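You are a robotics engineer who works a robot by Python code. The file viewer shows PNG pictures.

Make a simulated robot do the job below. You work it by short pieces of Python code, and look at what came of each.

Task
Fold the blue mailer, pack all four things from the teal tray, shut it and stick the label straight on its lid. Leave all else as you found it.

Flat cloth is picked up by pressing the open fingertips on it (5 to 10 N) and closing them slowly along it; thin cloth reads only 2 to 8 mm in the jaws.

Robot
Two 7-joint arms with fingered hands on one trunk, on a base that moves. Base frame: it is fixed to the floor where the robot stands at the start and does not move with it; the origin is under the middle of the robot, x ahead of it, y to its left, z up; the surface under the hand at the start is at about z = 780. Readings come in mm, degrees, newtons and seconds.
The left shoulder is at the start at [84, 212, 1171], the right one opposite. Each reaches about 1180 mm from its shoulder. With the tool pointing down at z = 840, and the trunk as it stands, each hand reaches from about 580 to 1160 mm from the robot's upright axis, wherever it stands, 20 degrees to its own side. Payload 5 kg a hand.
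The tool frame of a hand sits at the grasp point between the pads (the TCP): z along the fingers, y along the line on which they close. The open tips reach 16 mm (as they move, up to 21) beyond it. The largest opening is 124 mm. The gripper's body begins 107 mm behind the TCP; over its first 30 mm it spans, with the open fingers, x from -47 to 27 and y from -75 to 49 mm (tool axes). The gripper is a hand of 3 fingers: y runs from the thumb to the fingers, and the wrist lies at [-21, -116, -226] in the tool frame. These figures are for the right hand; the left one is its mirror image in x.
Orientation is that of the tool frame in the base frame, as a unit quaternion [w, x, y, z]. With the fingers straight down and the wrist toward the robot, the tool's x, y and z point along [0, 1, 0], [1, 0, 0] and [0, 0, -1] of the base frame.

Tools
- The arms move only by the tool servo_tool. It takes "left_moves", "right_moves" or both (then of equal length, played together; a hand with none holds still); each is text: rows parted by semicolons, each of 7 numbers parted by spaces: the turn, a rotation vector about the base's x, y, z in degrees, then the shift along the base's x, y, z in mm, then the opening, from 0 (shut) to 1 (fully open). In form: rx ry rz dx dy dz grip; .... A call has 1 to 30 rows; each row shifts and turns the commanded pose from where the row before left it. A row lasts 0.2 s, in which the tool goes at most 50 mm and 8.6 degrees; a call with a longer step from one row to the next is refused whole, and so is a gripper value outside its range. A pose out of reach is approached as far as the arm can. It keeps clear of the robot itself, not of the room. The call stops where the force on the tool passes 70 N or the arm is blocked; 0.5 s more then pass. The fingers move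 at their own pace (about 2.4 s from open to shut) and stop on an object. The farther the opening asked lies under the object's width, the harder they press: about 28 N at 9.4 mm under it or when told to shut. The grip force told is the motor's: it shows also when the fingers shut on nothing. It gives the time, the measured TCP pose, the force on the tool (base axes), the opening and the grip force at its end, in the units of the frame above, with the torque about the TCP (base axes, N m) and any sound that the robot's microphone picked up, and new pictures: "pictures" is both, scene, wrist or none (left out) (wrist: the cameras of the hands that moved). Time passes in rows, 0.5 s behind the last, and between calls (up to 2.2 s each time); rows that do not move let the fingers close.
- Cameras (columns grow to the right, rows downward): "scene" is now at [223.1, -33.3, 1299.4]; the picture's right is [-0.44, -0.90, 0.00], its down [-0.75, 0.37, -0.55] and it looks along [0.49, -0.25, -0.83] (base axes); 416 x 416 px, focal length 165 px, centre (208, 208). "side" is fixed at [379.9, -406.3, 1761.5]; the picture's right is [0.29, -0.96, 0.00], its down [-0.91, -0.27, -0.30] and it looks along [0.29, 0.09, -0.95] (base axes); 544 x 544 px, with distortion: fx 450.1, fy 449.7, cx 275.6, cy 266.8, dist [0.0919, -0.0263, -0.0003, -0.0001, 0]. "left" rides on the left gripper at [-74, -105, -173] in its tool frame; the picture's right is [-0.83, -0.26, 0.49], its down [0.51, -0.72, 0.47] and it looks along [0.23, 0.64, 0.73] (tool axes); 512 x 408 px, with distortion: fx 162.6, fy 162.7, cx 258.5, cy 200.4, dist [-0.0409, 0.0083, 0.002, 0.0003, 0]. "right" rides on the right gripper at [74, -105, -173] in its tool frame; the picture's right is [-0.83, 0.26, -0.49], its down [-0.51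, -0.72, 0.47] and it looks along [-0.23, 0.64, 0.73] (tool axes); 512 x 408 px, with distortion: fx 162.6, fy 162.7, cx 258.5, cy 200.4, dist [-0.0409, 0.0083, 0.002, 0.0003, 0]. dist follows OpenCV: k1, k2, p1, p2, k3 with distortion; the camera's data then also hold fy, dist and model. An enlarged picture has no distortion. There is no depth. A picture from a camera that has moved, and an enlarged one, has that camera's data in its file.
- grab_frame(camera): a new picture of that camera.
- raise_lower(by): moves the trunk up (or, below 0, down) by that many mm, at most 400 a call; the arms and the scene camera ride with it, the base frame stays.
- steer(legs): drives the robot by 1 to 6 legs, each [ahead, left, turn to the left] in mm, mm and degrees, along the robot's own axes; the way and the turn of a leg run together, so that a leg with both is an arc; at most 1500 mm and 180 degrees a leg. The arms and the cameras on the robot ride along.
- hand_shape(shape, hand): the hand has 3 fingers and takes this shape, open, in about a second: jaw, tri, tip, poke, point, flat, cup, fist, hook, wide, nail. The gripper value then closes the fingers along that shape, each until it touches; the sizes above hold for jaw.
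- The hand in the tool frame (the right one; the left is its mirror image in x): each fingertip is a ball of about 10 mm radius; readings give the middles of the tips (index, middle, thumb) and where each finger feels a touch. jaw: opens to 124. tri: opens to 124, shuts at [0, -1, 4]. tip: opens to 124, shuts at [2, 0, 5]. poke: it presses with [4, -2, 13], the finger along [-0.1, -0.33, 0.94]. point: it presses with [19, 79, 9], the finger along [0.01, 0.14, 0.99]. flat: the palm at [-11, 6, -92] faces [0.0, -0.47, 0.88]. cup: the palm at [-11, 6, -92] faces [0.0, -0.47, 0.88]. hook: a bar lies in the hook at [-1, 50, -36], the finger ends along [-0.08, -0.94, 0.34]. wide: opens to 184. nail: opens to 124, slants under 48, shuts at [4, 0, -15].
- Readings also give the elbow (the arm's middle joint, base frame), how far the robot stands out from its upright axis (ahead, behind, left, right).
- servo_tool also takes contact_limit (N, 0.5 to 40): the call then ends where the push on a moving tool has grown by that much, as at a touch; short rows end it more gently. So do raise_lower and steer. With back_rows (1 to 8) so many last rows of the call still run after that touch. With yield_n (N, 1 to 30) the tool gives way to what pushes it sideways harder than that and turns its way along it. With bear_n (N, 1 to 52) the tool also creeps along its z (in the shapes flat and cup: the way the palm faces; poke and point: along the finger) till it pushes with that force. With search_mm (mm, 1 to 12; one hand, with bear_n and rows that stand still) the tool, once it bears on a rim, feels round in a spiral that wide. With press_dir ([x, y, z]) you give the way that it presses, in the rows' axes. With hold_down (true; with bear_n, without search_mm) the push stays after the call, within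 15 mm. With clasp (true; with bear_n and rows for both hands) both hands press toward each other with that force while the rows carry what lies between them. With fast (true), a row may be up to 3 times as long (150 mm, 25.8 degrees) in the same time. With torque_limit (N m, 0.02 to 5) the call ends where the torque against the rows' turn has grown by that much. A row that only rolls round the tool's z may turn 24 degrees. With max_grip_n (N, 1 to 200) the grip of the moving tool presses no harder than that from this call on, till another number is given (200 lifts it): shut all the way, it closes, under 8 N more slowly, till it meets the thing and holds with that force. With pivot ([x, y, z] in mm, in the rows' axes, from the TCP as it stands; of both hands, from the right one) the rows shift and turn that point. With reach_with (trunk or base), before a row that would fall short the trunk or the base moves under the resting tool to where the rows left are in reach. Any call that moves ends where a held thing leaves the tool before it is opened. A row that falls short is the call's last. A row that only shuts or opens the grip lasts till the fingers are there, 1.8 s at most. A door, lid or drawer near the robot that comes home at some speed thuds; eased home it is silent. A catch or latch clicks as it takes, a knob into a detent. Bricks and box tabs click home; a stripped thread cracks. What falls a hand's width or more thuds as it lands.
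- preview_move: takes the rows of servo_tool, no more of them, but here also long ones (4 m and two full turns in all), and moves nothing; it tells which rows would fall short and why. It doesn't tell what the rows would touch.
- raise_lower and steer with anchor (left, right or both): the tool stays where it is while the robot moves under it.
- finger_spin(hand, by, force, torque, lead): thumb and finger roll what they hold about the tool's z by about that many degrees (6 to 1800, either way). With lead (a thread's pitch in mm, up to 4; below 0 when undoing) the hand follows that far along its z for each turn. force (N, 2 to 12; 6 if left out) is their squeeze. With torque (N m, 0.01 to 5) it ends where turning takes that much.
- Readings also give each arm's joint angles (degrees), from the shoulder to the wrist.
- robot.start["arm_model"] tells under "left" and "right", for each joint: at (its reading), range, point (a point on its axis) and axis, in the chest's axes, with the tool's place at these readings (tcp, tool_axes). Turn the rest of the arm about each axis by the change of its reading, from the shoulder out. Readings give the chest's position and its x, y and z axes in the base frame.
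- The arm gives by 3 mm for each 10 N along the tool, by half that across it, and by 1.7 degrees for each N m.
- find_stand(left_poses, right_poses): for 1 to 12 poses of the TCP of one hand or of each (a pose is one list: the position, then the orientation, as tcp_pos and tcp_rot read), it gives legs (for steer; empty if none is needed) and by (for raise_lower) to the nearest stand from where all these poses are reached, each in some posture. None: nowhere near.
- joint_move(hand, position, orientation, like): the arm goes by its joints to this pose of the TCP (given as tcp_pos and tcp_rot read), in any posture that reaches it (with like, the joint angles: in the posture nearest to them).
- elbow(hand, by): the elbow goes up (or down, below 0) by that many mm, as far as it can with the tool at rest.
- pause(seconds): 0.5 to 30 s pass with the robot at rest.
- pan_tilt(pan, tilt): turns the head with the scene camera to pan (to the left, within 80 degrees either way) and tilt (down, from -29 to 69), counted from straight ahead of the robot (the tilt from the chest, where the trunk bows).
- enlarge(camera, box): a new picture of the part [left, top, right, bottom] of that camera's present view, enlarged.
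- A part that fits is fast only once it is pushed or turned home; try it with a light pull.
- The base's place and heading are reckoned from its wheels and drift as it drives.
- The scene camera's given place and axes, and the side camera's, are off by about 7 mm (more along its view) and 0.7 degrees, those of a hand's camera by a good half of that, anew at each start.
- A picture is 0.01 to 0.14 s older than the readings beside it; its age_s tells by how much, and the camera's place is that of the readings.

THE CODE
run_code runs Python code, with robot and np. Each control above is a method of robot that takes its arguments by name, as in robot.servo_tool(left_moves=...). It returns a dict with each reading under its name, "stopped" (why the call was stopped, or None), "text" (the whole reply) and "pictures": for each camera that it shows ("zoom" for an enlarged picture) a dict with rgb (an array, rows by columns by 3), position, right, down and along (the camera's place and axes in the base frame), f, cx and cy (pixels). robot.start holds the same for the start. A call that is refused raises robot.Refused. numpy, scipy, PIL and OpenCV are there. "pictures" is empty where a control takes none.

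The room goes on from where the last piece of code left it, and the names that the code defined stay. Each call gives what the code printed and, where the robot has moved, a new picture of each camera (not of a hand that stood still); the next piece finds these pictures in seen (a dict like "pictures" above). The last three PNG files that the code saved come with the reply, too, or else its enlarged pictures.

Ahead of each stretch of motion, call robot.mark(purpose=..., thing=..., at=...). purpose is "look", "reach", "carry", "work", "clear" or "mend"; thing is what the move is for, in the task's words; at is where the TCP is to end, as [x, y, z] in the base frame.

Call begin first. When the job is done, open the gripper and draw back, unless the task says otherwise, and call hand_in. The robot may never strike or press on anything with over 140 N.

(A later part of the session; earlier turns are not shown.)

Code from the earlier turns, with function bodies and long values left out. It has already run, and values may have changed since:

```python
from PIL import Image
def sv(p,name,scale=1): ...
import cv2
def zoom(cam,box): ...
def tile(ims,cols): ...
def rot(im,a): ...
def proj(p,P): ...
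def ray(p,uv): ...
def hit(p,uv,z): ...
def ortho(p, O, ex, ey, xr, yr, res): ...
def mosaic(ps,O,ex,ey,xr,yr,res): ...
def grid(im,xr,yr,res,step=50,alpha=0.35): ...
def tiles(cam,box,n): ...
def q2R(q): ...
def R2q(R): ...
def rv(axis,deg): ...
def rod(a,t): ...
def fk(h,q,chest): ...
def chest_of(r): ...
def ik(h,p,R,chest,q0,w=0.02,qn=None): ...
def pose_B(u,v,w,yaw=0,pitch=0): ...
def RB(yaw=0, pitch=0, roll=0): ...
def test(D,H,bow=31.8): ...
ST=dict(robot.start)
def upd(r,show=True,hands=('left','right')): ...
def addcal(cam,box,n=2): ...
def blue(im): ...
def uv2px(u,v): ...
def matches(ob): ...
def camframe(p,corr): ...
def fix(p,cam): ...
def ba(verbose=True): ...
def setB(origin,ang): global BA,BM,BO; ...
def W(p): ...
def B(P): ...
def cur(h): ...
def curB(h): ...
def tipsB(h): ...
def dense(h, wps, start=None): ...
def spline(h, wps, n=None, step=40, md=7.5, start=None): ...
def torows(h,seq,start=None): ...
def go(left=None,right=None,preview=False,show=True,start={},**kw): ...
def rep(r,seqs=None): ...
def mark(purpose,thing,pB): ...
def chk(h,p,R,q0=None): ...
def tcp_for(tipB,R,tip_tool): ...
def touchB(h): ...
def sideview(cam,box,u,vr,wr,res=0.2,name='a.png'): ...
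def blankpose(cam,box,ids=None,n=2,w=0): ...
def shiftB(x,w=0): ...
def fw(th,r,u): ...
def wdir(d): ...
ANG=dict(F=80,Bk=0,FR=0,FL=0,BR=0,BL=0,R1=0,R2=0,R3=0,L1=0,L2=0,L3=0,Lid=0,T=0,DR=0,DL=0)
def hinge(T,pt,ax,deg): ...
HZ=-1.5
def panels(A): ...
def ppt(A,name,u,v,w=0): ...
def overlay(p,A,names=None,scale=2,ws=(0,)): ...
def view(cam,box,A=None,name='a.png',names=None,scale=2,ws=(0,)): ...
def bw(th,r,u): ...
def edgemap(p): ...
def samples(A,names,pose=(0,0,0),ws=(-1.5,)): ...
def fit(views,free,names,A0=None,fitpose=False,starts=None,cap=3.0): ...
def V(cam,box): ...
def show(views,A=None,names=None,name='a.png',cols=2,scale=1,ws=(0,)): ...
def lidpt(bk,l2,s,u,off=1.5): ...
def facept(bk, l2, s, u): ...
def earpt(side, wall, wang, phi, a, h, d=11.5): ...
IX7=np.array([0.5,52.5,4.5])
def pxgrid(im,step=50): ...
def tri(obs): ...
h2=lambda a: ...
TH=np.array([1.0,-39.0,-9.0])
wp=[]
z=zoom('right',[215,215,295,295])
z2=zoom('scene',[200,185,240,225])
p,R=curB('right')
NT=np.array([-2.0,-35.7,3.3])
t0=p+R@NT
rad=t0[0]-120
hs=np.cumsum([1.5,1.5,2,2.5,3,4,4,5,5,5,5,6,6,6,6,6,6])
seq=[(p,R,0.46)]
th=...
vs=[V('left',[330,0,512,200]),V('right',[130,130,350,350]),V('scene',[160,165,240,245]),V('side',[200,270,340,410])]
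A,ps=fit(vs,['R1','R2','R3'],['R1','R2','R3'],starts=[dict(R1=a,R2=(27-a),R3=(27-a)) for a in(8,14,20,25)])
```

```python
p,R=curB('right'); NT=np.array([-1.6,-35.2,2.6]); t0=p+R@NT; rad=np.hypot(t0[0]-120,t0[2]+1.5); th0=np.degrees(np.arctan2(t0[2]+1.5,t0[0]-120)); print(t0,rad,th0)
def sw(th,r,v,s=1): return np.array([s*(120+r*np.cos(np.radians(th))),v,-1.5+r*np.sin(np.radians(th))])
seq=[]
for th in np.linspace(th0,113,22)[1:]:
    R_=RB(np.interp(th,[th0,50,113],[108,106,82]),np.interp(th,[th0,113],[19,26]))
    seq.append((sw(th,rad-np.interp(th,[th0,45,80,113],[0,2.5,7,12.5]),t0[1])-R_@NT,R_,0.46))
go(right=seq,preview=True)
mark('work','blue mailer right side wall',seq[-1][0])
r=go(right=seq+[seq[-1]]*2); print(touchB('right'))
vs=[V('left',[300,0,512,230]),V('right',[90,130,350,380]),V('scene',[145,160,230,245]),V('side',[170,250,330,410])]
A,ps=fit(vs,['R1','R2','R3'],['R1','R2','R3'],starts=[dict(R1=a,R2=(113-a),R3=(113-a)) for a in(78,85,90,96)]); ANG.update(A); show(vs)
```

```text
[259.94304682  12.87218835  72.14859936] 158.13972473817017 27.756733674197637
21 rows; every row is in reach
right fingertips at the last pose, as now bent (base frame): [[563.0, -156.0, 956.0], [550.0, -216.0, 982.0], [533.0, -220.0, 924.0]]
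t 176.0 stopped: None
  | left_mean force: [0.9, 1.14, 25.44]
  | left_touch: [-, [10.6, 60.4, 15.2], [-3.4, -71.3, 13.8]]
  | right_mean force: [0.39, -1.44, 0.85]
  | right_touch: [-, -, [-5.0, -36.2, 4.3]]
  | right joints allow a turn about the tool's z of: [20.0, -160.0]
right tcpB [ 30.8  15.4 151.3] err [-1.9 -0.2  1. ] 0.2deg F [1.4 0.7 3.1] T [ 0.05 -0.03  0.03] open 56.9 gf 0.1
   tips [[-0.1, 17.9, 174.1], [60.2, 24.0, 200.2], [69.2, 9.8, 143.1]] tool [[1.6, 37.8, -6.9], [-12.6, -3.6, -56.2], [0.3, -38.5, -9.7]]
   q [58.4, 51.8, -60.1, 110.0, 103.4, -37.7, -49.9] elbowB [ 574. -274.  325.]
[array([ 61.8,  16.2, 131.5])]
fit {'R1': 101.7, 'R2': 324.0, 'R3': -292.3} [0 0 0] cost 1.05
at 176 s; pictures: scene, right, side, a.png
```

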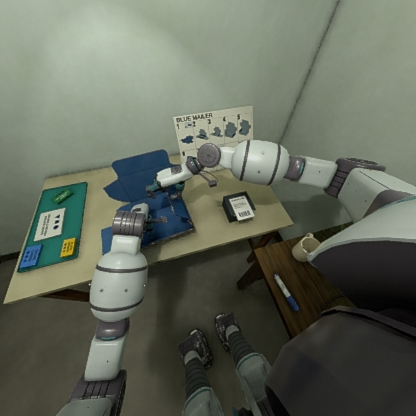

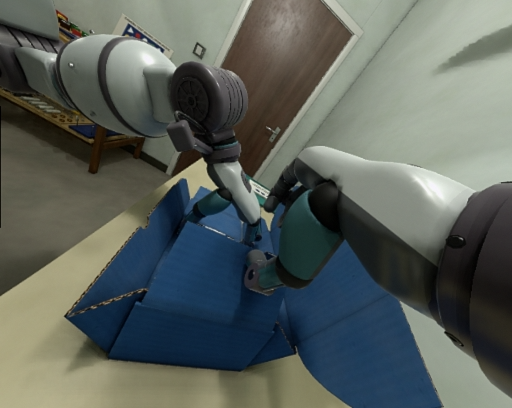

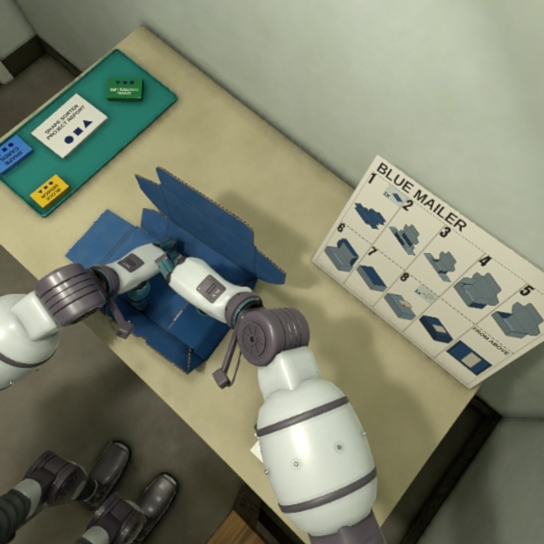

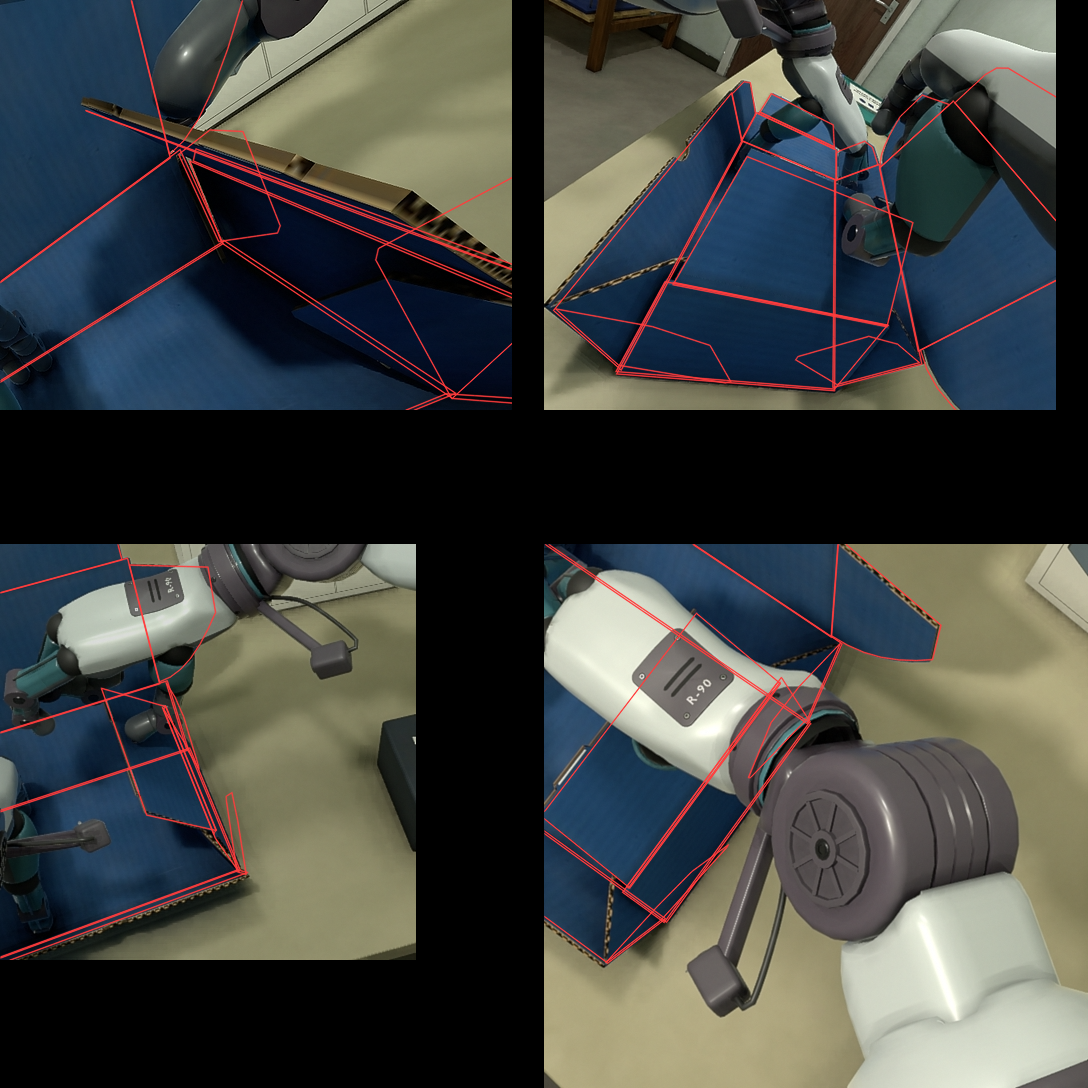

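```python
_panels=panels
def panels(A):
    A=dict(A)
    for n in 'RL':
        if n+'P' in A: A[n+'2']=A[n+'3']=A[n+'P']/2
    return _panels(A)
ANG.update(RP=30,LP=0,R1=101)
seq=[]
for th,rr in[(104,147),(94,149),(84,151),(75,156)]:
    R_=RB(np.interp(th,[75,113],[90,82]),np.interp(th,[75,113],[22,26])); seq.append((sw(th,rr,14)-R_@NT,R_,0.46))
wp=seq+[(np.array(c)-RB(90,pt,ro)@IX7,RB(90,pt,ro),0.7) for c,pt,ro in[((160,25,200),16,0),((208,90,192),12,4),((204,150,172),10,8),((170,160,160),10,8)]]
sR=spline('right',wp,step=30)
go(right=sR,preview=True)
mark('reach','blue mailer back wall (by the lid flap)',sR[-1][0])
r=go(right=sR)
vs=[V('left',[290,0,512,260]),V('right',[60,90,350,330]),V('scene',[135,135,235,250]),V('side',[150,220,330,410])]
A,ps=fit(vs,['R1','RP','F','FR','Bk','BR'],['R1','R3','front','FR','back','BR','lid','DR','floor'],fitpose=True,starts=[dict(R1=a,RP=15,F=60,FR=85,Bk=56,BR=90) for a in(48,55,62)]); ANG.update(A); shiftB(ps); show(vs)
```

```text
13 rows; every row is in reach
right fingertips at the last pose, as now bent (base frame): [[640.0, -378.0, 951.0], [646.0, -432.0, 989.0], [619.0, -451.0, 939.0]]
t 179.3 stopped: None
  | left_touch: [-, [12.0, 60.3, 15.8], [-4.6, -70.6, 13.9]]
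  | right joints allow a turn about the tool's z of: [220.0, -110.0]
right tcpB [223.8 159.9 155.6] err [ 1.4 -1.2  0.4] 0.2deg F [-0.5 -0.2 -0.5] T [0.02 0.02 0.03] open 87.2 gf 0.0
   tips [[171.0, 159.4, 159.8], [236.8, 180.1, 208.1], [277.9, 158.7, 142.8]] tool [[-0.1, 52.8, 5.1], [-12.6, -3.6, -56.2], [0.7, -55.5, 3.3]]
   q [72.8, 46.1, -58.2, 74.5, 112.9, -77.0, -67.9] elbowB [ 536. -198.  368.]
fit {'R1': 47.8, 'RP': 3.7, 'F': 60.2, 'FR': 81.6, 'Bk': 57.7, 'BR': 90.5} [ 1.1  -0.06 -0.21] cost 0.96
at 179 s; pictures: scene, right, side, a.png
```

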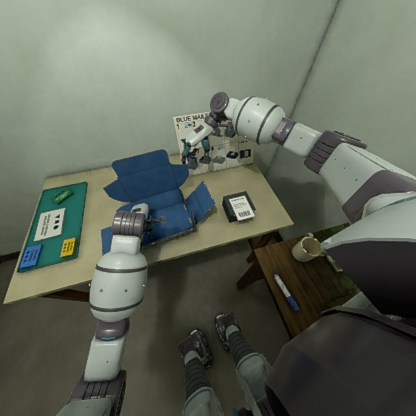

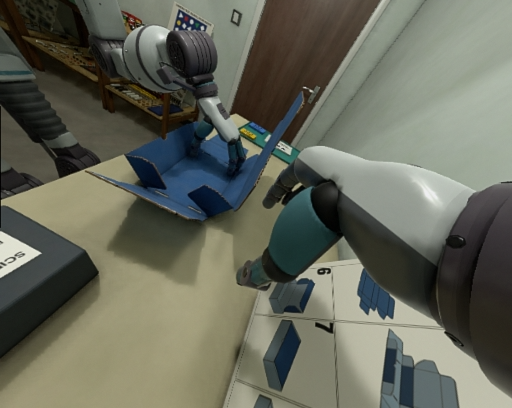

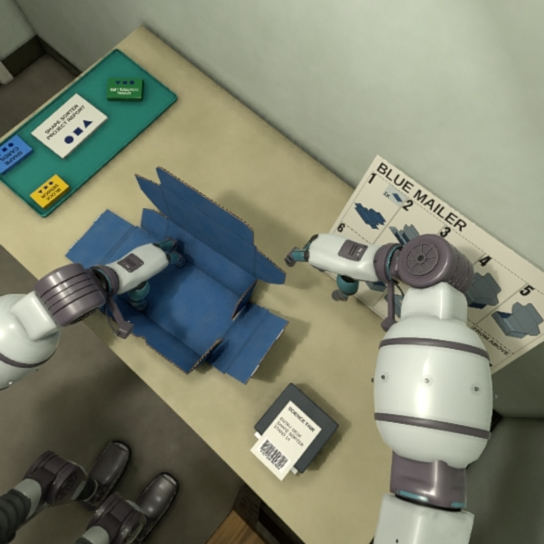

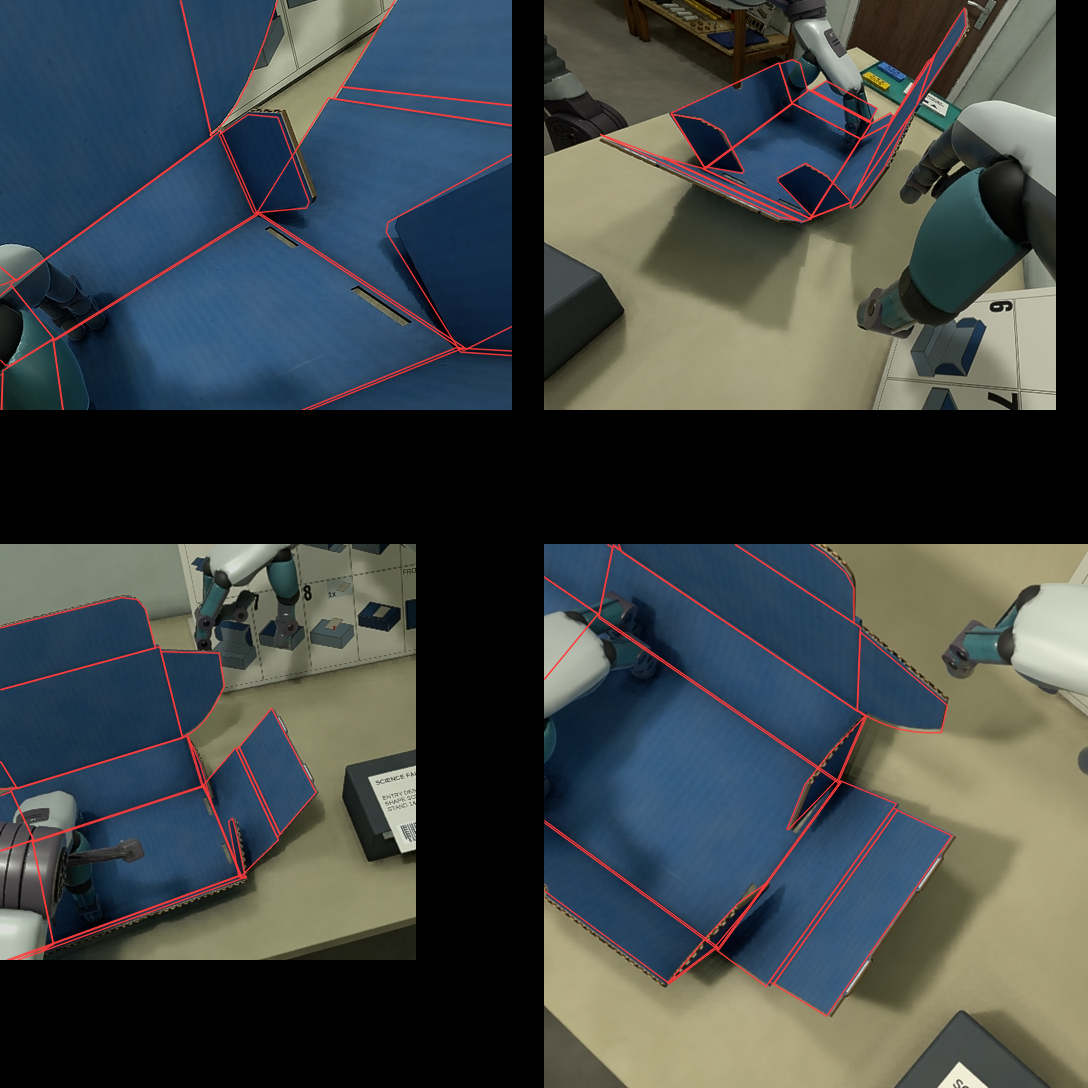

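```python
import inspect
s1=V('side',[60,170,330,440]); s2=V('scene',[70,110,250,290]); 
l1=fix(robot.grab_frame(camera='left')['pictures']['left'],'left'); r1=fix(robot.grab_frame(camera='right')['pictures']['right'],'right')
show([s1,s2],name='a.png')
Image.fromarray(tile([l1['rgb'],r1['rgb']],2)).resize((1536,612),Image.LANCZOS).save('b.png')
sv(robot.grab_frame(camera='side')['pictures']['side'],'c.png',1.6)
print(ST['text'])
```

```text
clock: 179.3
left_tcp_pos: [568.7, -89.3, 797.4]
left_tcp_rot: [0.003, 0.808, 0.59, 0.005]
left_wrist_force: [1.6, -0.1, 24.4]
left_still pressing with: 26
left_ft_torque: [0.13, 0.15, -0.01]
left_opening: 100.5
left_gripper_force: 0.4
left_shape: jaw
left_fingertips: [[-8.4, 59.0, 5.7], [16.1, 59.9, 4.1], [0.7, -62.6, 2.8]]
left_touch: [-, [12.0, 60.3, 15.8], [-4.6, -70.6, 13.9]]
left_joint angles: [21.6, 12.2, -26.8, 116.6, -3.0, -81.4, 26.5]
left_elbow: [172.4, 260.6, 866.2]
right_tcp_pos: [629.2, -413.9, 937.9]
right_tcp_rot: [-0.054, 0.151, 0.982, 0.097]
right_wrist_force: [0.0, 0.5, -0.5]
right_ft_torque: [0.01, -0.02, 0.03]
right_opening: 87.2
right_gripper_force: 0.0
right_shape: nail
right_fingertips: [[-0.1, 52.8, 5.1], [-12.6, -3.6, -56.2], [0.7, -55.5, 3.3]]
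right_joint angles: [72.8, 46.1, -58.2, 74.5, 112.9, -77.0, -67.9]
right_elbow: [191.7, -599.7, 1150.6]
right joints allow a turn about the tool's z of: [220.0, -110.0]
trunk travel left (down, up): [-517.0, 46.0]
robot x, y, heading: [-11.7, 0.8, -14.3]
stands out: [817.0, 260.0, 377.0, 627.0]
chest position: [9.0, -3.0, 1338.5]
chest axes: [[0.9287, -0.2372, -0.2851], [0.2476, 0.9689, 0.0005], [0.2761, -0.0711, 0.9585]]
head pan, tilt: [-26.4, 56.5]
at 179 s; pictures: a.png, b.png, c.png
```

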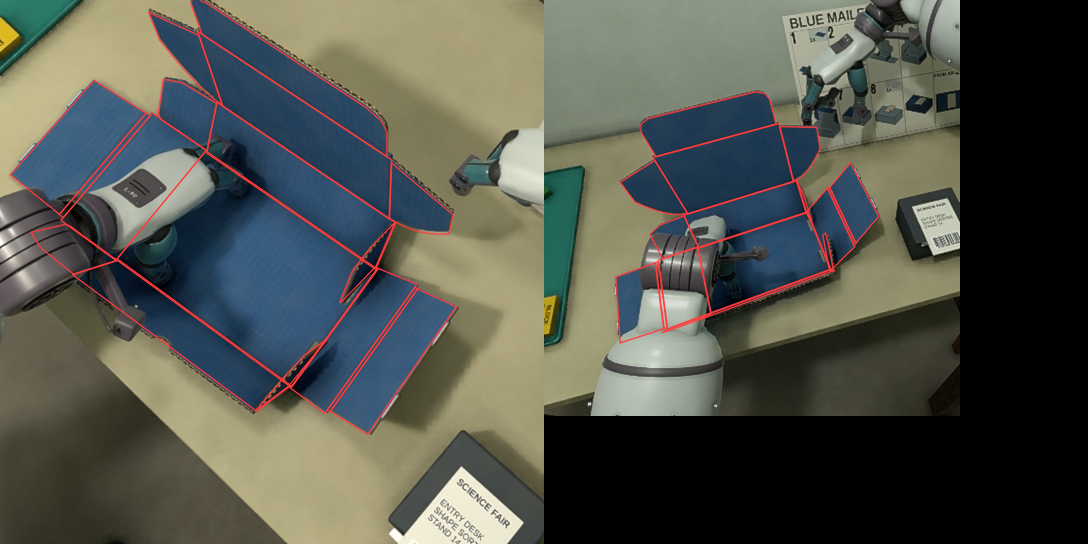

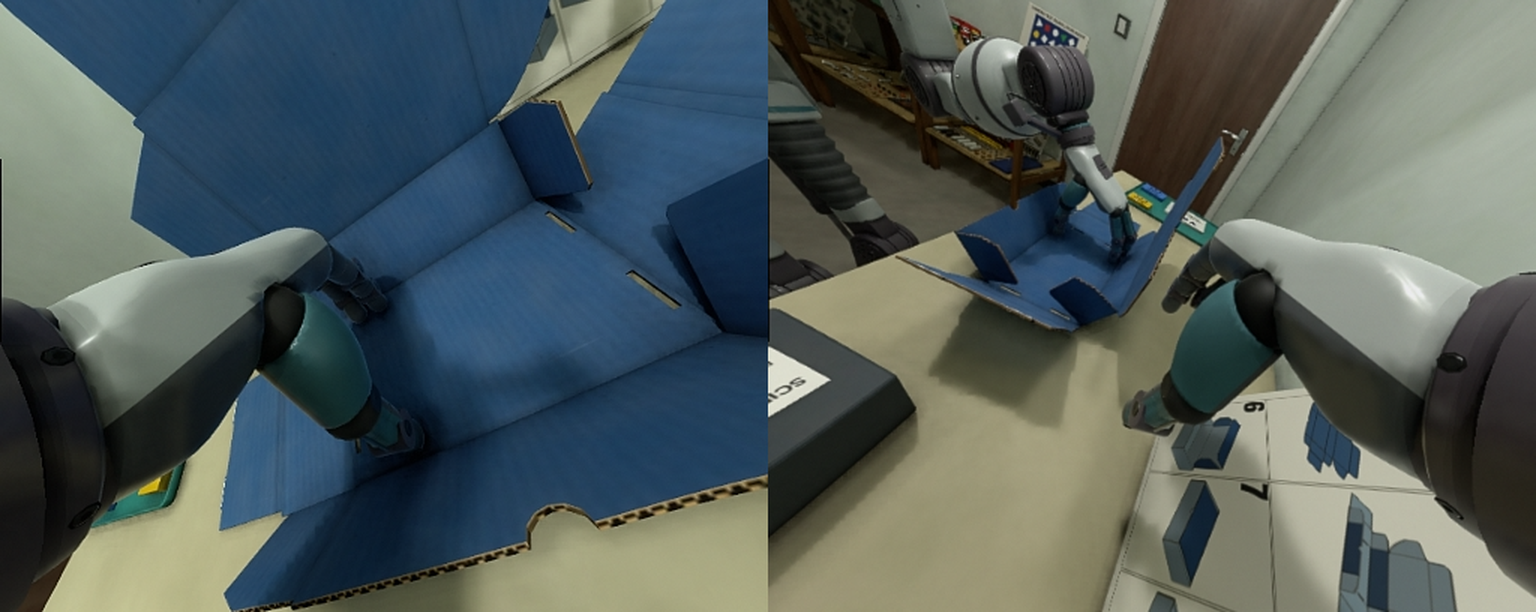

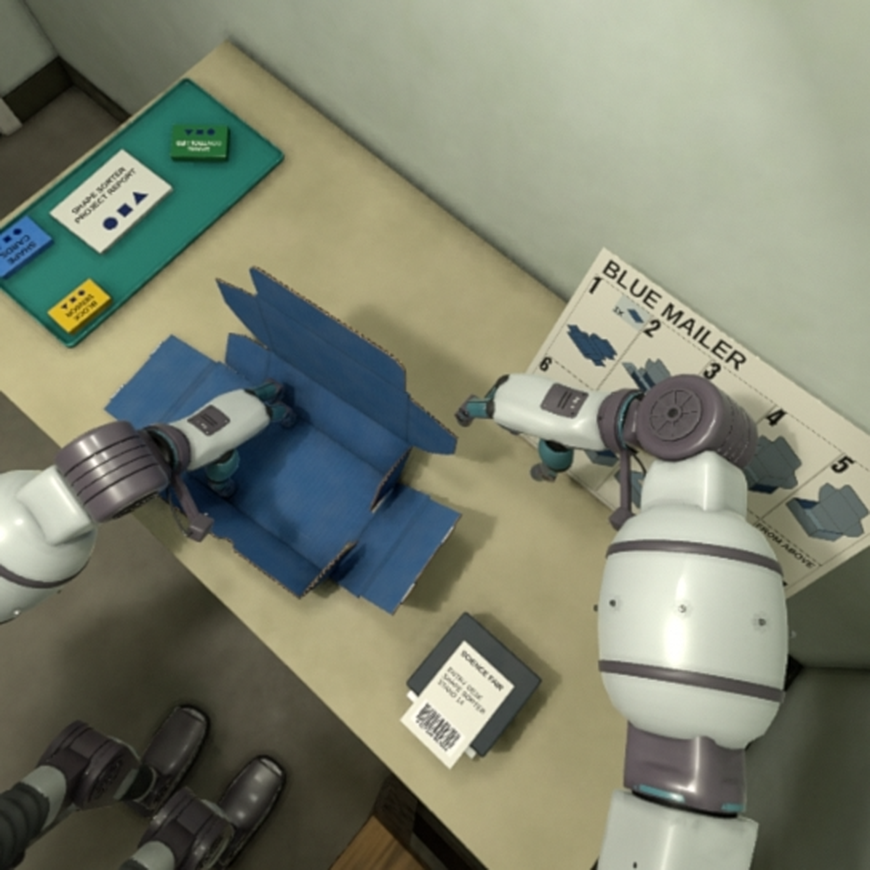

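```python
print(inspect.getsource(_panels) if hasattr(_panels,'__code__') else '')
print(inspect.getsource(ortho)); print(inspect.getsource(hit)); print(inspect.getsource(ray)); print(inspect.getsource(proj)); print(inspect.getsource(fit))
z=V('right',[160,70,280,190])
im=Image.fromarray(z['rgb']).resize((1000,1000),Image.LANCZOS); sc=1000/z['rgb'].shape[1]
from PIL import ImageDraw
d=ImageDraw.Draw(im)
p,R=curB('left')
for y in range(-100,101,20):
    pts=[np.array(proj(z,W(p+R@np.array([0,y,zz])))).ravel()*sc for zz in (-140,20)]
    d.line([tuple(pts[0]),tuple(pts[1])],fill=(255,255,0)); d.text(tuple(pts[1]),str(y),fill=(255,255,0))
for zz in range(-140,21,20):
    pts=[np.array(proj(z,W(p+R@np.array([0,y,zz])))).ravel()*sc for y in (-100,100)]
    d.line([tuple(pts[0]),tuple(pts[1])],fill=(255,0,0)); d.text(tuple(pts[1]),str(zz),fill=(255,0,0))
im.save('a.png')
```

```text
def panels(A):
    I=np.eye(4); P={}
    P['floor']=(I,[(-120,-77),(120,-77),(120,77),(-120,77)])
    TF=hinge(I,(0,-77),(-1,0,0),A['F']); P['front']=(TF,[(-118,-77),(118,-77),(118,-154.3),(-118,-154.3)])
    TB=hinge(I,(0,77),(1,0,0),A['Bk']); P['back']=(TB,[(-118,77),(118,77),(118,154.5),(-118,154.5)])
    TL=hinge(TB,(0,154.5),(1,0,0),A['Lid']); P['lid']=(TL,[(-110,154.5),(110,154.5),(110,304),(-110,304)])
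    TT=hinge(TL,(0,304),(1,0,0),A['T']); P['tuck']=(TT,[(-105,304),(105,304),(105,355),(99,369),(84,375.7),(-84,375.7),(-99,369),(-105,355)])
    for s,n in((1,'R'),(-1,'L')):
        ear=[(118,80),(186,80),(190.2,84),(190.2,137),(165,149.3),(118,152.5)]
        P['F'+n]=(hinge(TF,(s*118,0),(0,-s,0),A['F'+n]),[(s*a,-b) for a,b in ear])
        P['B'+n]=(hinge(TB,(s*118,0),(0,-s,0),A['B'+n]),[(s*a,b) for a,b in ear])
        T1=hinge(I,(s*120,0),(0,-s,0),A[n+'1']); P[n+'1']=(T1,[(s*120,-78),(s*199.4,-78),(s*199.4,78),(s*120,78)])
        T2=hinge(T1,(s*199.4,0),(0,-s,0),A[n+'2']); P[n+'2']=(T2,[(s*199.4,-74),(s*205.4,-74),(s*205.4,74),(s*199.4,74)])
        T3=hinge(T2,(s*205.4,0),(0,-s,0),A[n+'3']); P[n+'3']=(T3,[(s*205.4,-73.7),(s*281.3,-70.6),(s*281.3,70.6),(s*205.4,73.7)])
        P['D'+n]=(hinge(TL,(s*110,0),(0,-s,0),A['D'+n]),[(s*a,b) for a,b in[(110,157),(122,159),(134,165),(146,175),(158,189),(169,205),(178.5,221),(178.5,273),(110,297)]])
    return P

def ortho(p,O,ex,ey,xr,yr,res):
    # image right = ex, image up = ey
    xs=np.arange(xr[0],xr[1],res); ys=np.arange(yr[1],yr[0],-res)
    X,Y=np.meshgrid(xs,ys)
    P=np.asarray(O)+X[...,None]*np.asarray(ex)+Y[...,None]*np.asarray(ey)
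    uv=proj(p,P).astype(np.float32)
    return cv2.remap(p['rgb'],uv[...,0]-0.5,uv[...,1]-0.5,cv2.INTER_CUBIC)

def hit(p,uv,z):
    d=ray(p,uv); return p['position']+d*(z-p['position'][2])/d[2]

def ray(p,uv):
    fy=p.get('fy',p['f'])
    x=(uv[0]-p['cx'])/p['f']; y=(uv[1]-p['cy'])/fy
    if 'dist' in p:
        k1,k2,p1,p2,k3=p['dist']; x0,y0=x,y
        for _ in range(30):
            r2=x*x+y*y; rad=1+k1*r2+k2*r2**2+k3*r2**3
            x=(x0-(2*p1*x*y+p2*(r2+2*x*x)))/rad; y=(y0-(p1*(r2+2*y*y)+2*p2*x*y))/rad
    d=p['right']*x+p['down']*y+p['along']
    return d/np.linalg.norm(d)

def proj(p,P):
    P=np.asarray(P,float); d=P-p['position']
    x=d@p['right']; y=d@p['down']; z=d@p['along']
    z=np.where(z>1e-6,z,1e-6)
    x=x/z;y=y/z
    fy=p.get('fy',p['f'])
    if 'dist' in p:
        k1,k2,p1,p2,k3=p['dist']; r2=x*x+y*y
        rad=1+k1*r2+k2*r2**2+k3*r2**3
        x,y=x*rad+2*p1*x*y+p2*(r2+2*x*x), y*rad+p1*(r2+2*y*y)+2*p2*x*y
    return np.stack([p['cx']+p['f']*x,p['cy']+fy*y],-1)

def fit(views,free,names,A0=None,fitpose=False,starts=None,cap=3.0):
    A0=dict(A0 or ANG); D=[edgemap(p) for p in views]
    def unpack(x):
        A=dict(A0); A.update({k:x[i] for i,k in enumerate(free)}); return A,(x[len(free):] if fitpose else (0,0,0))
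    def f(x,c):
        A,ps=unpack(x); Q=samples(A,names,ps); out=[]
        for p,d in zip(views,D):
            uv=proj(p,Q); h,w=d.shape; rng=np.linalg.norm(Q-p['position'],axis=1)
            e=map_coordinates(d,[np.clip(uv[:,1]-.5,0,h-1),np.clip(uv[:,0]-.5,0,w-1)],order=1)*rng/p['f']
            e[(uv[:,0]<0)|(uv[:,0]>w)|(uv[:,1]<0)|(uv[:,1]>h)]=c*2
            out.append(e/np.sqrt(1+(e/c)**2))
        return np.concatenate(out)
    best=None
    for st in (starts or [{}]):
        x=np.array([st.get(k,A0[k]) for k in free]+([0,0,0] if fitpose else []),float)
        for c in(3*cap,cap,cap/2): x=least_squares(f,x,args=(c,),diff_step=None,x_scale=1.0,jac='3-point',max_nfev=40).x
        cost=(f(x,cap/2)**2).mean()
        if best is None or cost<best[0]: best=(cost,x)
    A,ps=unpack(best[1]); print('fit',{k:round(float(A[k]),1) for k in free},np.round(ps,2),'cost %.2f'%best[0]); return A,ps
at 179 s; pictures: a.png
```

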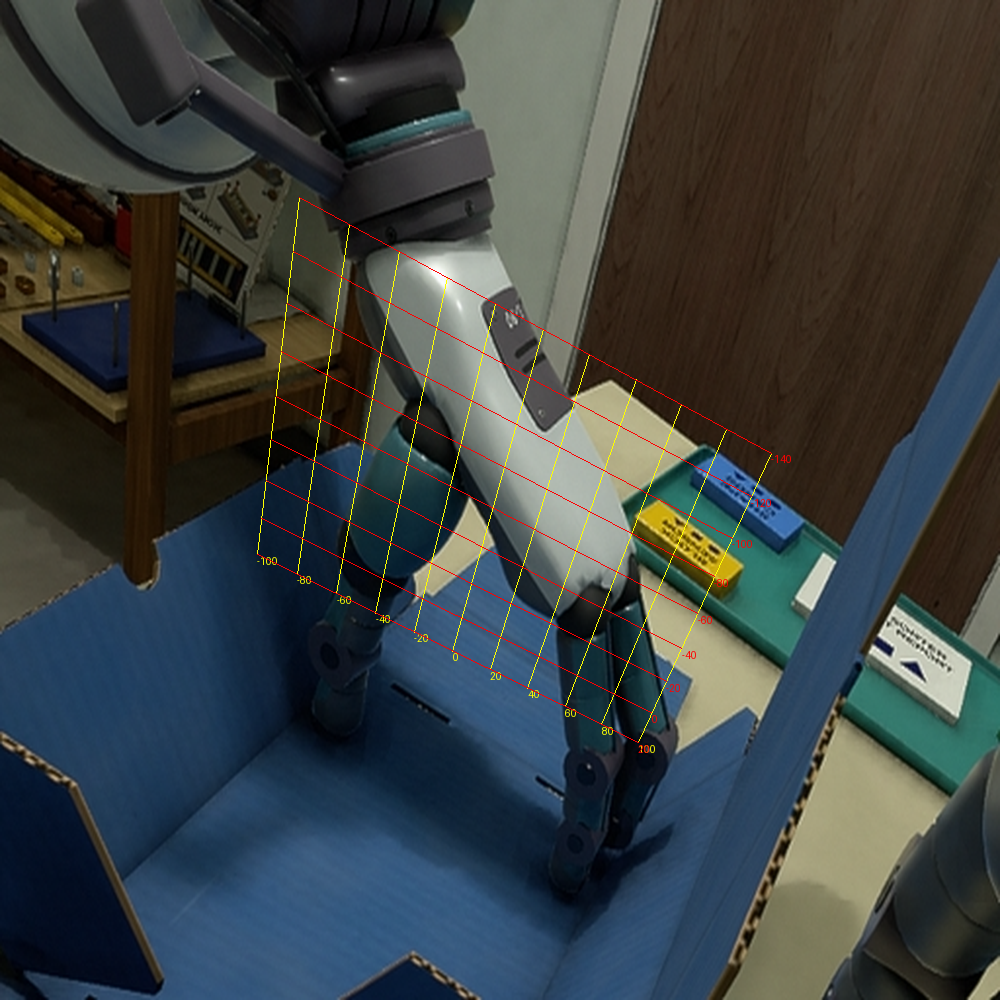

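```python
print(z['rgb'].shape)
p,R=curB('left')
res=0.25
o=ortho(z,W(p),BM@R[:,1],-BM@R[:,2],(-130,110),(-30,200),res)
im=Image.fromarray(o); d=ImageDraw.Draw(im)
for y in range(-120,101,20):
    x=(y+130)/res; d.line([(x,0),(x,im.height)],fill=(255,255,0)); d.text((x+2,im.height-12),str(y),fill=(255,255,0))
for zz in range(-180,21,20):
    yy=(200+zz)/res; d.line([(0,yy),(im.width,yy)],fill=(255,0,0)); d.text((2,yy+2),str(zz),fill=(255,0,0))
im.save('a.png')
```

```text
(410, 512, 3)
at 179 s; pictures: a.png
```

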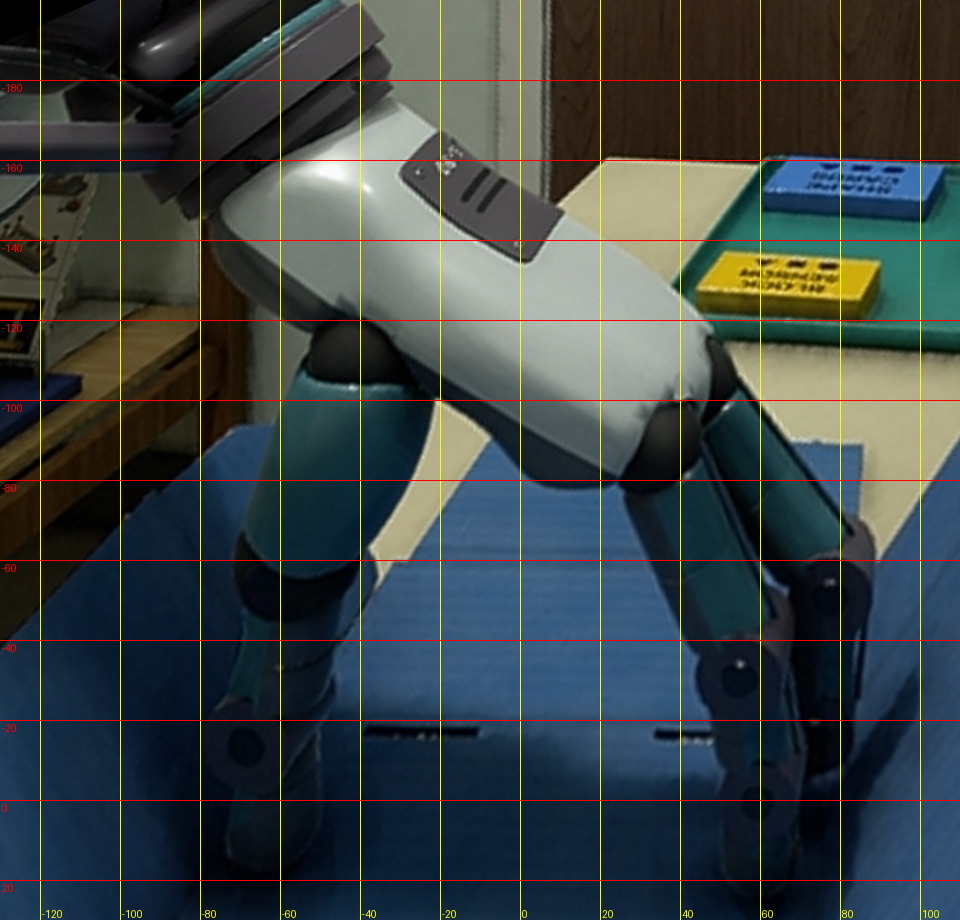

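```python
def handballs(h,p,R,op,shape='jaw'):
    t=op/2+10; k=(t-60)
    mx=1 if h=='right' else -1
    L=[]
    def chain(name,pts,n=4):
        for (a,ra),(b,rb) in zip(pts[:-1],pts[1:]):
            for s in np.linspace(0,1,n): L.append((name,np.array(a)*(1-s)+np.array(b)*s,ra*(1-s)+rb*s))
    zt=5 if shape=='jaw' else 4.5
    xi=9 if shape=='jaw' else 0.5
    chain('index',[((10,40,-92),13),(((10+xi)/2,59+0.75*k,-38),12),((xi,t,zt),10)])
    if shape=='jaw': chain('middle',[((-15,40,-92),13),((-15,59+0.75*k,-38),12),((-16,t,zt),10)])
    else: chain('middle',[((-15,40,-92),13),((-14,28,-40),12),((-12.6,-4,-56),10)])
    chain('thumb',[((0,-42,-112),15),((0,-46-0.25*k,-85),21),((0,-56-0.5*k,-55),16),((0,-65-0.85*k,-14),12),((0,-t-1,3),10)])
    for x in(-15,8): chain('palm',[((x,24,-102),24),((x-3,-50,-148),26)],5)
    chain('wrist',[((-12,-62,-170),38),((-21,-116,-226),58)],3)
    L.append(('cam',np.array([74,-105,-173]),22))
    return [(n,p+R@(c*np.array([mx,1,1])),r) for n,c,r in L]
def polydist(T,poly,X):
    # signed distance (inner face +) from points X to the panel
    Q=(X-T[:3,3])@T[:3,:3]; P=np.array(poly,float); c=P.astype(np.float32)
    d2=np.array([max(0,-cv2.pointPolygonTest(c,(float(q[0]),float(q[1])),True)) for q in Q])
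    return Q,d2
q0=np.array(ST['left_joint angles'])
print([ (j['range']) for j in robot.start['arm_model']['left']['joints']] if 'joints' in robot.start['arm_model']['left'] else robot.start['arm_model']['left'])
for pit in(0,-15,-25):
    R=RB(0,pit,0); p=tcp_for([-60,10,11],R,[4,58,5]); 
    go(left=[(p+[0,0,5],R,1.0)],preview=True)
```

```text
{'at': [69.16, 7.49, -23.97, 113.21, 7.45, -110.35, 26.73], 'range': [[-66.0, 170.0], [-23.0, 147.0], [-147.0, 147.0], [2.0, 144.0], [-164.0, 164.0], [-115.0, 115.0], [-172.0, 172.0]], 'point': [[20.0, 127.9, 0.0], [20.0, 211.7, 0.0], [153.0, 230.4, -50.6], [476.7, 259.7, -138.7], [509.6, 198.7, -10.5], [503.3, 72.1, 261.8], [554.6, 72.1, 241.9]], 'axis': [[0.0, -1.0, 0.0], [0.3557, 0.0, 0.9346], [-0.9266, -0.1304, 0.3527], [-0.0332, -0.9059, -0.4221], [0.021, 0.4216, -0.9065], [-0.1625, -0.8932, -0.4192], [-0.9322, -0.0003, 0.3618]], 'slides': [False, False, False, False, False, False, False], 'tcp': [720.6, 50.8, 131.1], 'tool_axes': [[-0.0003, 1.0, 0.0], [0.85, 0.0003, 0.5268], [0.5268, 0.0001, -0.85]], 'A': array([[ 0.00000000e+00, -1.00000000e+00,  0.00000000e+00],
       [ 3.55700062e-01,  0.00000000e+00,  9.34600164e-01],
       [-9.26605092e-01, -1.30400717e-01,  3.52701938e-01],
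       [-3.32012374e-02, -9.05933765e-01, -4.22115733e-01],
       [ 2.10007370e-02,  4.21614797e-01, -9.06531815e-01],
       [-1.62504783e-01, -8.93226293e-01, -4.19212340e-01],
       [-9.32248399e-01, -3.00015576e-04,  3.61818784e-01]]), 'P': array([[  20. ,  127.9,    0. ],
       [  20. ,  211.7,    0. ],
       [ 153. ,  230.4,  -50.6],
       [ 476.7,  259.7, -138.7],
       [ 509.6,  198.7,  -10.5],
       [ 503.3,   72.1,  261.8],
       [ 554.6,   72.1,  241.9]])}
1 rows; every row is in reach
left fingertips at the last pose, as now bent (base frame): [[571.0, -110.0, 785.0], [579.0, -87.0, 786.0], [458.0, -64.0, 788.0]]
1 rows; every row is in reach
left fingertips at the last pose, as now bent (base frame): [[571.0, -110.0, 785.0], [579.0, -87.0, 786.0], [463.0, -66.0, 819.0]]
1 rows; every row is in reach
left fingertips at the last pose, as now bent (base frame): [[571.0, -110.0, 785.0], [579.0, -87.0, 785.0], [470.0, -68.0, 838.0]]
at 179 s; pictures: scene, side
```

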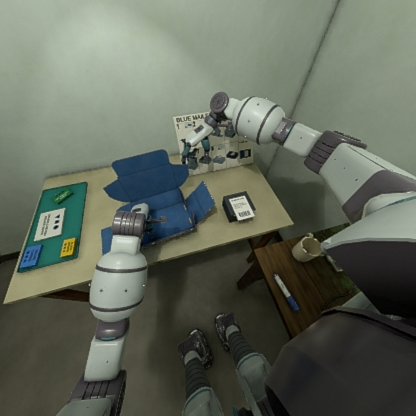

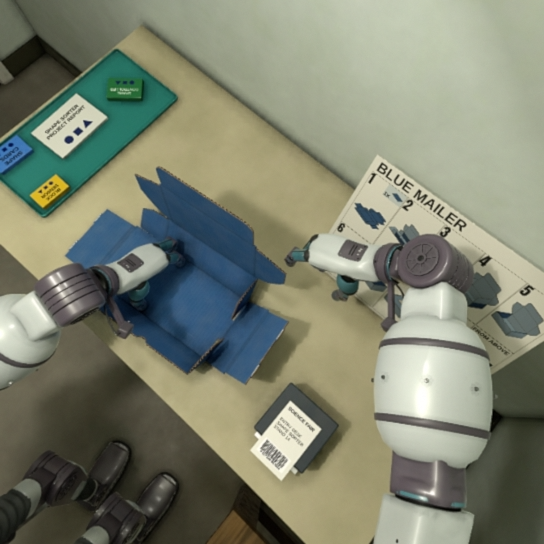

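```python
def clear(balls,A,names=None,top=4):
    out=[]
    X=np.array([c for n,c,r in balls]); rr=np.array([r for n,c,r in balls])
    for n,(T,poly) in panels(A).items():
        if names and n not in names: continue
        Q,d2=polydist(T,poly,X); d=np.hypot(d2,Q[:,2]-HZ)-1.5-rr
        for part in set(b[0] for b in balls):
            m=[i for i,b in enumerate(balls) if b[0]==part]; i=m[int(np.argmin(d[m]))]; out.append((round(float(d[i]),1),n,part,i))
    return sorted(out)[:top]
print(HZ)
sd=fix(robot.grab_frame(camera='side')['pictures']['side'],'side'); 
c1=V('side',[300,130,470,300]); c2=V('scene',[165,100,265,200])
Image.fromarray(tile([c1['rgb'],c2['rgb']],2)).save('a.png'); print(c1['rgb'].shape,c2['rgb'].shape)
```

```text
-1.5
(544, 544, 3) (416, 416, 3)
at 179 s; pictures: a.png
```

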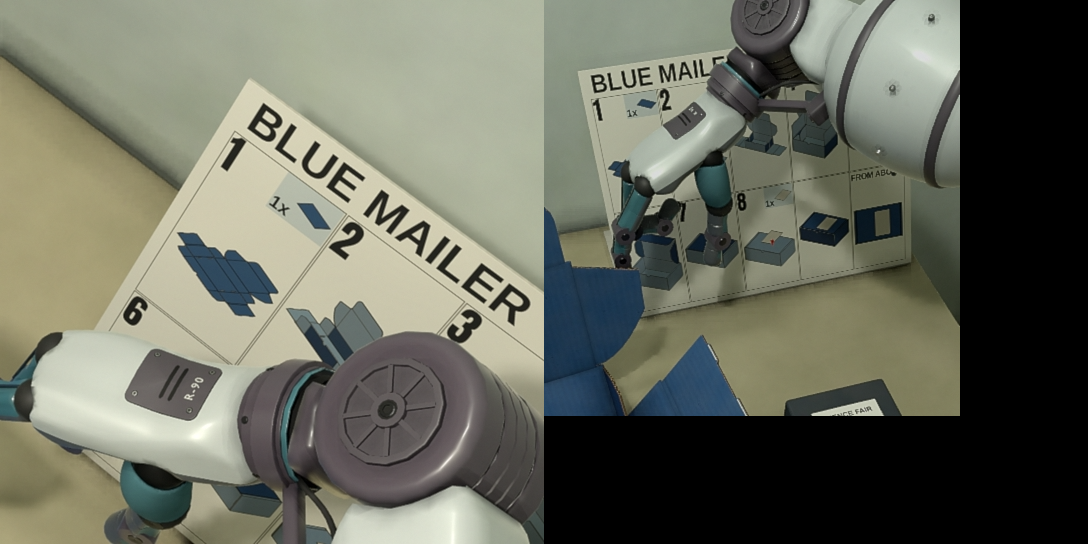

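```python
P=tri([(c1,(249,79)),(c2,(578-544,71))]); print(P)
P=P[0] if isinstance(P,tuple) else P
CT=B(P); print('card top-left',CT)
CR=B(hit(c2,(912-544,262),779.3)); CL=B(hit(c1,(68,440),779.3)); print(CR,CL)
IX7=np.array([0.5,52.5,4.5])
nC=np.cross(CR-CL,CT-CL); nC/=np.linalg.norm(nC); print(nC)
def cardclear(balls): return min((c-CL)@nC-r for n,c,r in balls if c[0]>150)
A=dict(ANG)
for yaw,pit,rol in[(90,20,18),(85,20,18),(80,20,20),(90,30,15),(90,12,18),(85,30,20)]:
    R=RB(yaw,pit,rol); p=tcp_for([106,132,72],R,IX7); b=handballs('right',p,R,87,'nail')
    print(yaw,pit,rol,clear(b,A),round(cardclear(b)))
A['Bk']=92
for yaw,pit,rol in[(90,20,18),(100,20,12),(95,20,12),(95,12,12),(100,12,8)]:
    R=RB(yaw,pit,rol); p=tcp_for([106,86,72],R,IX7); b=handballs('right',p,R,87,'nail')
    print(yaw,pit,rol,clear(b,A),round(cardclear(b)))
```

```text
(array([ 849.51439918, -460.11965756, 1046.47921856]), [1.0, 1.0])
card top-left [196.91274758 384.4740985  264.19275268]
[602.55120859 194.22326278  -2.98646588] [203.94307728 236.12386148  -2.98646588]
[-0.0916219  -0.87161601  0.48155058]
90 20 18 [(1.3, 'lid', 'index', 7), (2.2, 'DR', 'index', 7), (4.5, 'back', 'index', 7), (5.0, 'DR', 'palm', 37)] 45
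85 20 18 [(-0.5, 'DR', 'palm', 37), (1.4, 'lid', 'index', 7), (2.0, 'DR', 'index', 6), (4.5, 'back', 'index', 7)] 62
80 20 20 [(-2.5, 'DR', 'palm', 37), (1.5, 'lid', 'index', 7), (2.1, 'DR', 'index', 6), (4.6, 'back', 'index', 7)] 72
90 30 15 [(1.0, 'DR', 'palm', 37), (1.3, 'lid', 'index', 7), (1.6, 'DR', 'index', 6), (4.5, 'back', 'index', 7)] 34
90 12 18 [(1.3, 'lid', 'index', 7), (2.3, 'DR', 'index', 7), (4.3, 'DR', 'palm', 37), (4.4, 'back', 'index', 7)] 62
85 30 20 [(1.4, 'lid', 'index', 7), (2.3, 'DR', 'index', 7), (3.6, 'DR', 'palm', 37), (4.6, 'back', 'index', 7)] 34
90 20 18 [(0.1, 'back', 'index', 7), (0.7, 'lid', 'index', 7), (3.5, 'DR', 'index', 7), (5.9, 'BR', 'index', 7)] 85
100 20 12 [(-0.1, 'back', 'index', 7), (0.6, 'lid', 'index', 7), (3.3, 'DR', 'index', 7), (5.7, 'BR', 'index', 7)] 76
95 20 12 [(-0.0, 'back', 'index', 7), (0.7, 'lid', 'index', 7), (3.4, 'DR', 'index', 7), (5.8, 'BR', 'index', 7)] 92
95 12 12 [(-0.0, 'back', 'index', 7), (0.7, 'lid', 'index', 7), (3.5, 'DR', 'index', 7), (5.8, 'BR', 'index', 7)] 111
100 12 8 [(-0.1, 'back', 'index', 7), (0.6, 'lid', 'index', 7), (3.4, 'DR', 'index', 7), (5.8, 'BR', 'index', 7)] 111
at 179 s; pictures: none, as the robot has not moved
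```

```python
RL=RB(0,-4,0)
A=dict(ANG); A['F']=90
for op in(90,84,80,76,72):
    p=tcp_for([-58,4,10.5],RL,[4,op/2+10,5]); print(op,p.round(1),clear(handballs('left',p,RL,op),A,['front'],1))
pL,R0=curB('left'); st={'left':(pL-[0,0,16],R0)}
pF=tcp_for([-58,3,10.5],RL,[4,72,5]); print(pF)
Ls=spline('left',[(pL+[0,0,26],R0,1.0),((-64,-14,84),RL,1.0),((-60,-48,94),RL,1.0),(pF+[0,0,58],RL,1.0),(pF+[0,0,7],RL,1.0)],n=12,start=st['left'])
RR=RB(92,15,20); pR=tcp_for([106,141,72],RR,IX7)
Rs=spline('right',[(tcp_for([140,152,118],RB(91,12,15),IX7),RB(91,12,15),0.7),(pR,RR,0.7)],n=12)
for a,b in zip(Ls,Rs): print(a[0].round(0),clear(handballs('left',a[0],a[1],124),ANG,top=2),clear(handballs('right',b[0],b[1],87,'nail'),ANG,top=1))
go(left=Ls,right=Rs,preview=True,start=st)
```

```text
90 [-54.  -50.5  19.3] [(3.6, 'front', 'thumb', 22)]
84 [-54.  -47.5  19.1] [(-0.0, 'front', 'thumb', 22)]
80 [-54.  -45.5  19. ] [(-2.3, 'front', 'thumb', 22)]
76 [-54.  -43.5  18.8] [(-4.8, 'front', 'thumb', 23)]
72 [-54.  -41.5  18.7] [(-7.8, 'front', 'thumb', 23)]
[-54.         -68.47582925  20.51028636]
[-67.   1.  16.] [(-1.5, 'back', 'index', 7), (-1.2, 'back', 'middle', 15)] [(17.7, 'DR', 'index', 5)]
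[-67.   1.  33.] [(7.4, 'back', 'index', 7), (7.6, 'back', 'middle', 15)] [(17.0, 'DR', 'index', 3)]
[-67.   1.  50.] [(16.5, 'back', 'index', 7), (16.7, 'back', 'middle', 15)] [(17.1, 'DR', 'index', 3)]
[-66.  -4.  68.] [(22.5, 'front', 'thumb', 31), (29.4, 'back', 'index', 7)] [(17.4, 'DR', 'index', 3)]
[-64. -12.  82.] [(23.8, 'front', 'thumb', 31), (42.7, 'back', 'index', 7)] [(17.5, 'DR', 'index', 7)]
[-63. -24.  89.] [(20.0, 'front', 'thumb', 31), (52.4, 'FL', 'thumb', 31)] [(16.7, 'DR', 'index', 7)]
[-61. -42.  94.] [(18.6, 'front', 'thumb', 31), (53.8, 'FL', 'thumb', 31)] [(15.8, 'DR', 'index', 7)]
[-57. -58.  90.] [(19.8, 'front', 'thumb', 31), (57.6, 'FL', 'thumb', 31)] [(14.9, 'DR', 'index', 7)]
[-54. -68.  78.] [(18.3, 'front', 'thumb', 31), (57.9, 'floor', 'index', 7)] [(13.8, 'DR', 'index', 7)]
[-54. -68.  64.] [(14.6, 'front', 'thumb', 31), (44.1, 'floor', 'index', 7)] [(12.7, 'DR', 'index', 7)]
[-54. -68.  47.] [(11.2, 'front', 'thumb', 26), (27.3, 'floor', 'index', 7)] [(11.5, 'DR', 'index', 7)]
[-54. -68.  28.] [(2.0, 'front', 'thumb', 25), (7.5, 'floor', 'index', 7)] [(10.3, 'lid', 'index', 7)]
12 rows; every row is in reach
left fingertips at the last pose, as now bent (base frame): [[550.0, -105.0, 804.0], [559.0, -83.0, 804.0], [438.0, -60.0, 815.0]]
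right fingertips at the last pose, as now bent (base frame): [[648.0, -296.0, 853.0], [661.0, -371.0, 889.0], [619.0, -396.0, 826.0]]
at 179 s; pictures: scene, side
```

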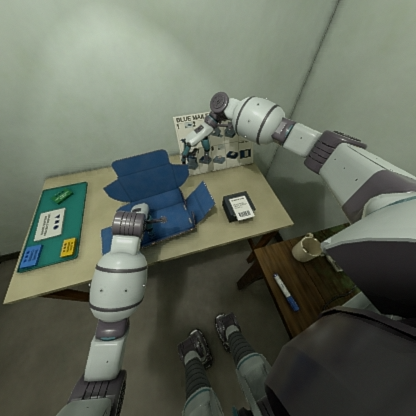

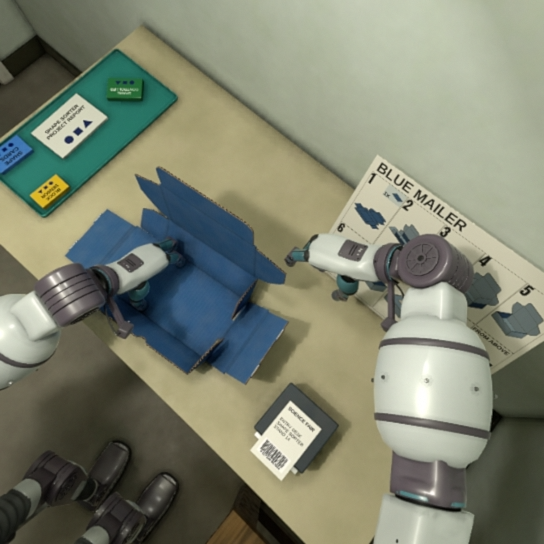

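```python
Ls=[(p,R,0.82 if i<2 else g) for i,(p,R,g) in enumerate(Ls)]
mark('reach','front wall of the mailer',pF)
r=go(left=Ls,right=Rs,start=st)
s1=V('side',[120,190,330,400]); s2=V('scene',[100,130,230,260]); show([s1,s2])
```

```text
t 182.9 stopped: None
  | left_touch: [-, -, [-3.3, -50.3, -30.6]]
  | left joints allow a turn about the tool's z of: [250.0, -90.0]
  | right joints allow a turn about the tool's z of: [250.0, -50.0]
left tcpB [-54.5 -69.8  30.4] err [-0.5 -1.3  2.9] 0.3deg F [-0.   0.1  0.7] T [ 0.01 -0.01  0.02] open 119.0 gf 0.1
   tips [[-46.6, 0.4, 21.1], [-70.6, 1.4, 19.6], [-54.1, -142.3, 34.2]] tool [[-7.9, 70.7, 4.1], [16.1, 71.8, 5.5], [-0.3, -72.6, 1.6]]
   q [18.3, 14.0, -29.3, 124.8, -2.3, -90.2, 28.7] elbowB [-289. -512.   83.]
right tcpB [157.3 144.   62.2] err [-0.4 -0.8 -0.1] 0.4deg F [ 0.2 -0.   0.4] T [-0.02  0.02 -0.03] open 87.2 gf 0.0
   tips [[105.1, 140.5, 70.9], [171.9, 175.7, 108.1], [210.3, 144.1, 45.4]] tool [[-0.1, 52.8, 5.1], [-12.6, -3.6, -56.2], [0.7, -55.5, 3.3]]
   q [70.7, 34.3, -61.5, 58.1, 117.6, -83.5, -73.6] elbowB [ 454. -162.  323.]
at 183 s; pictures: scene, right, left, side, a.png
```

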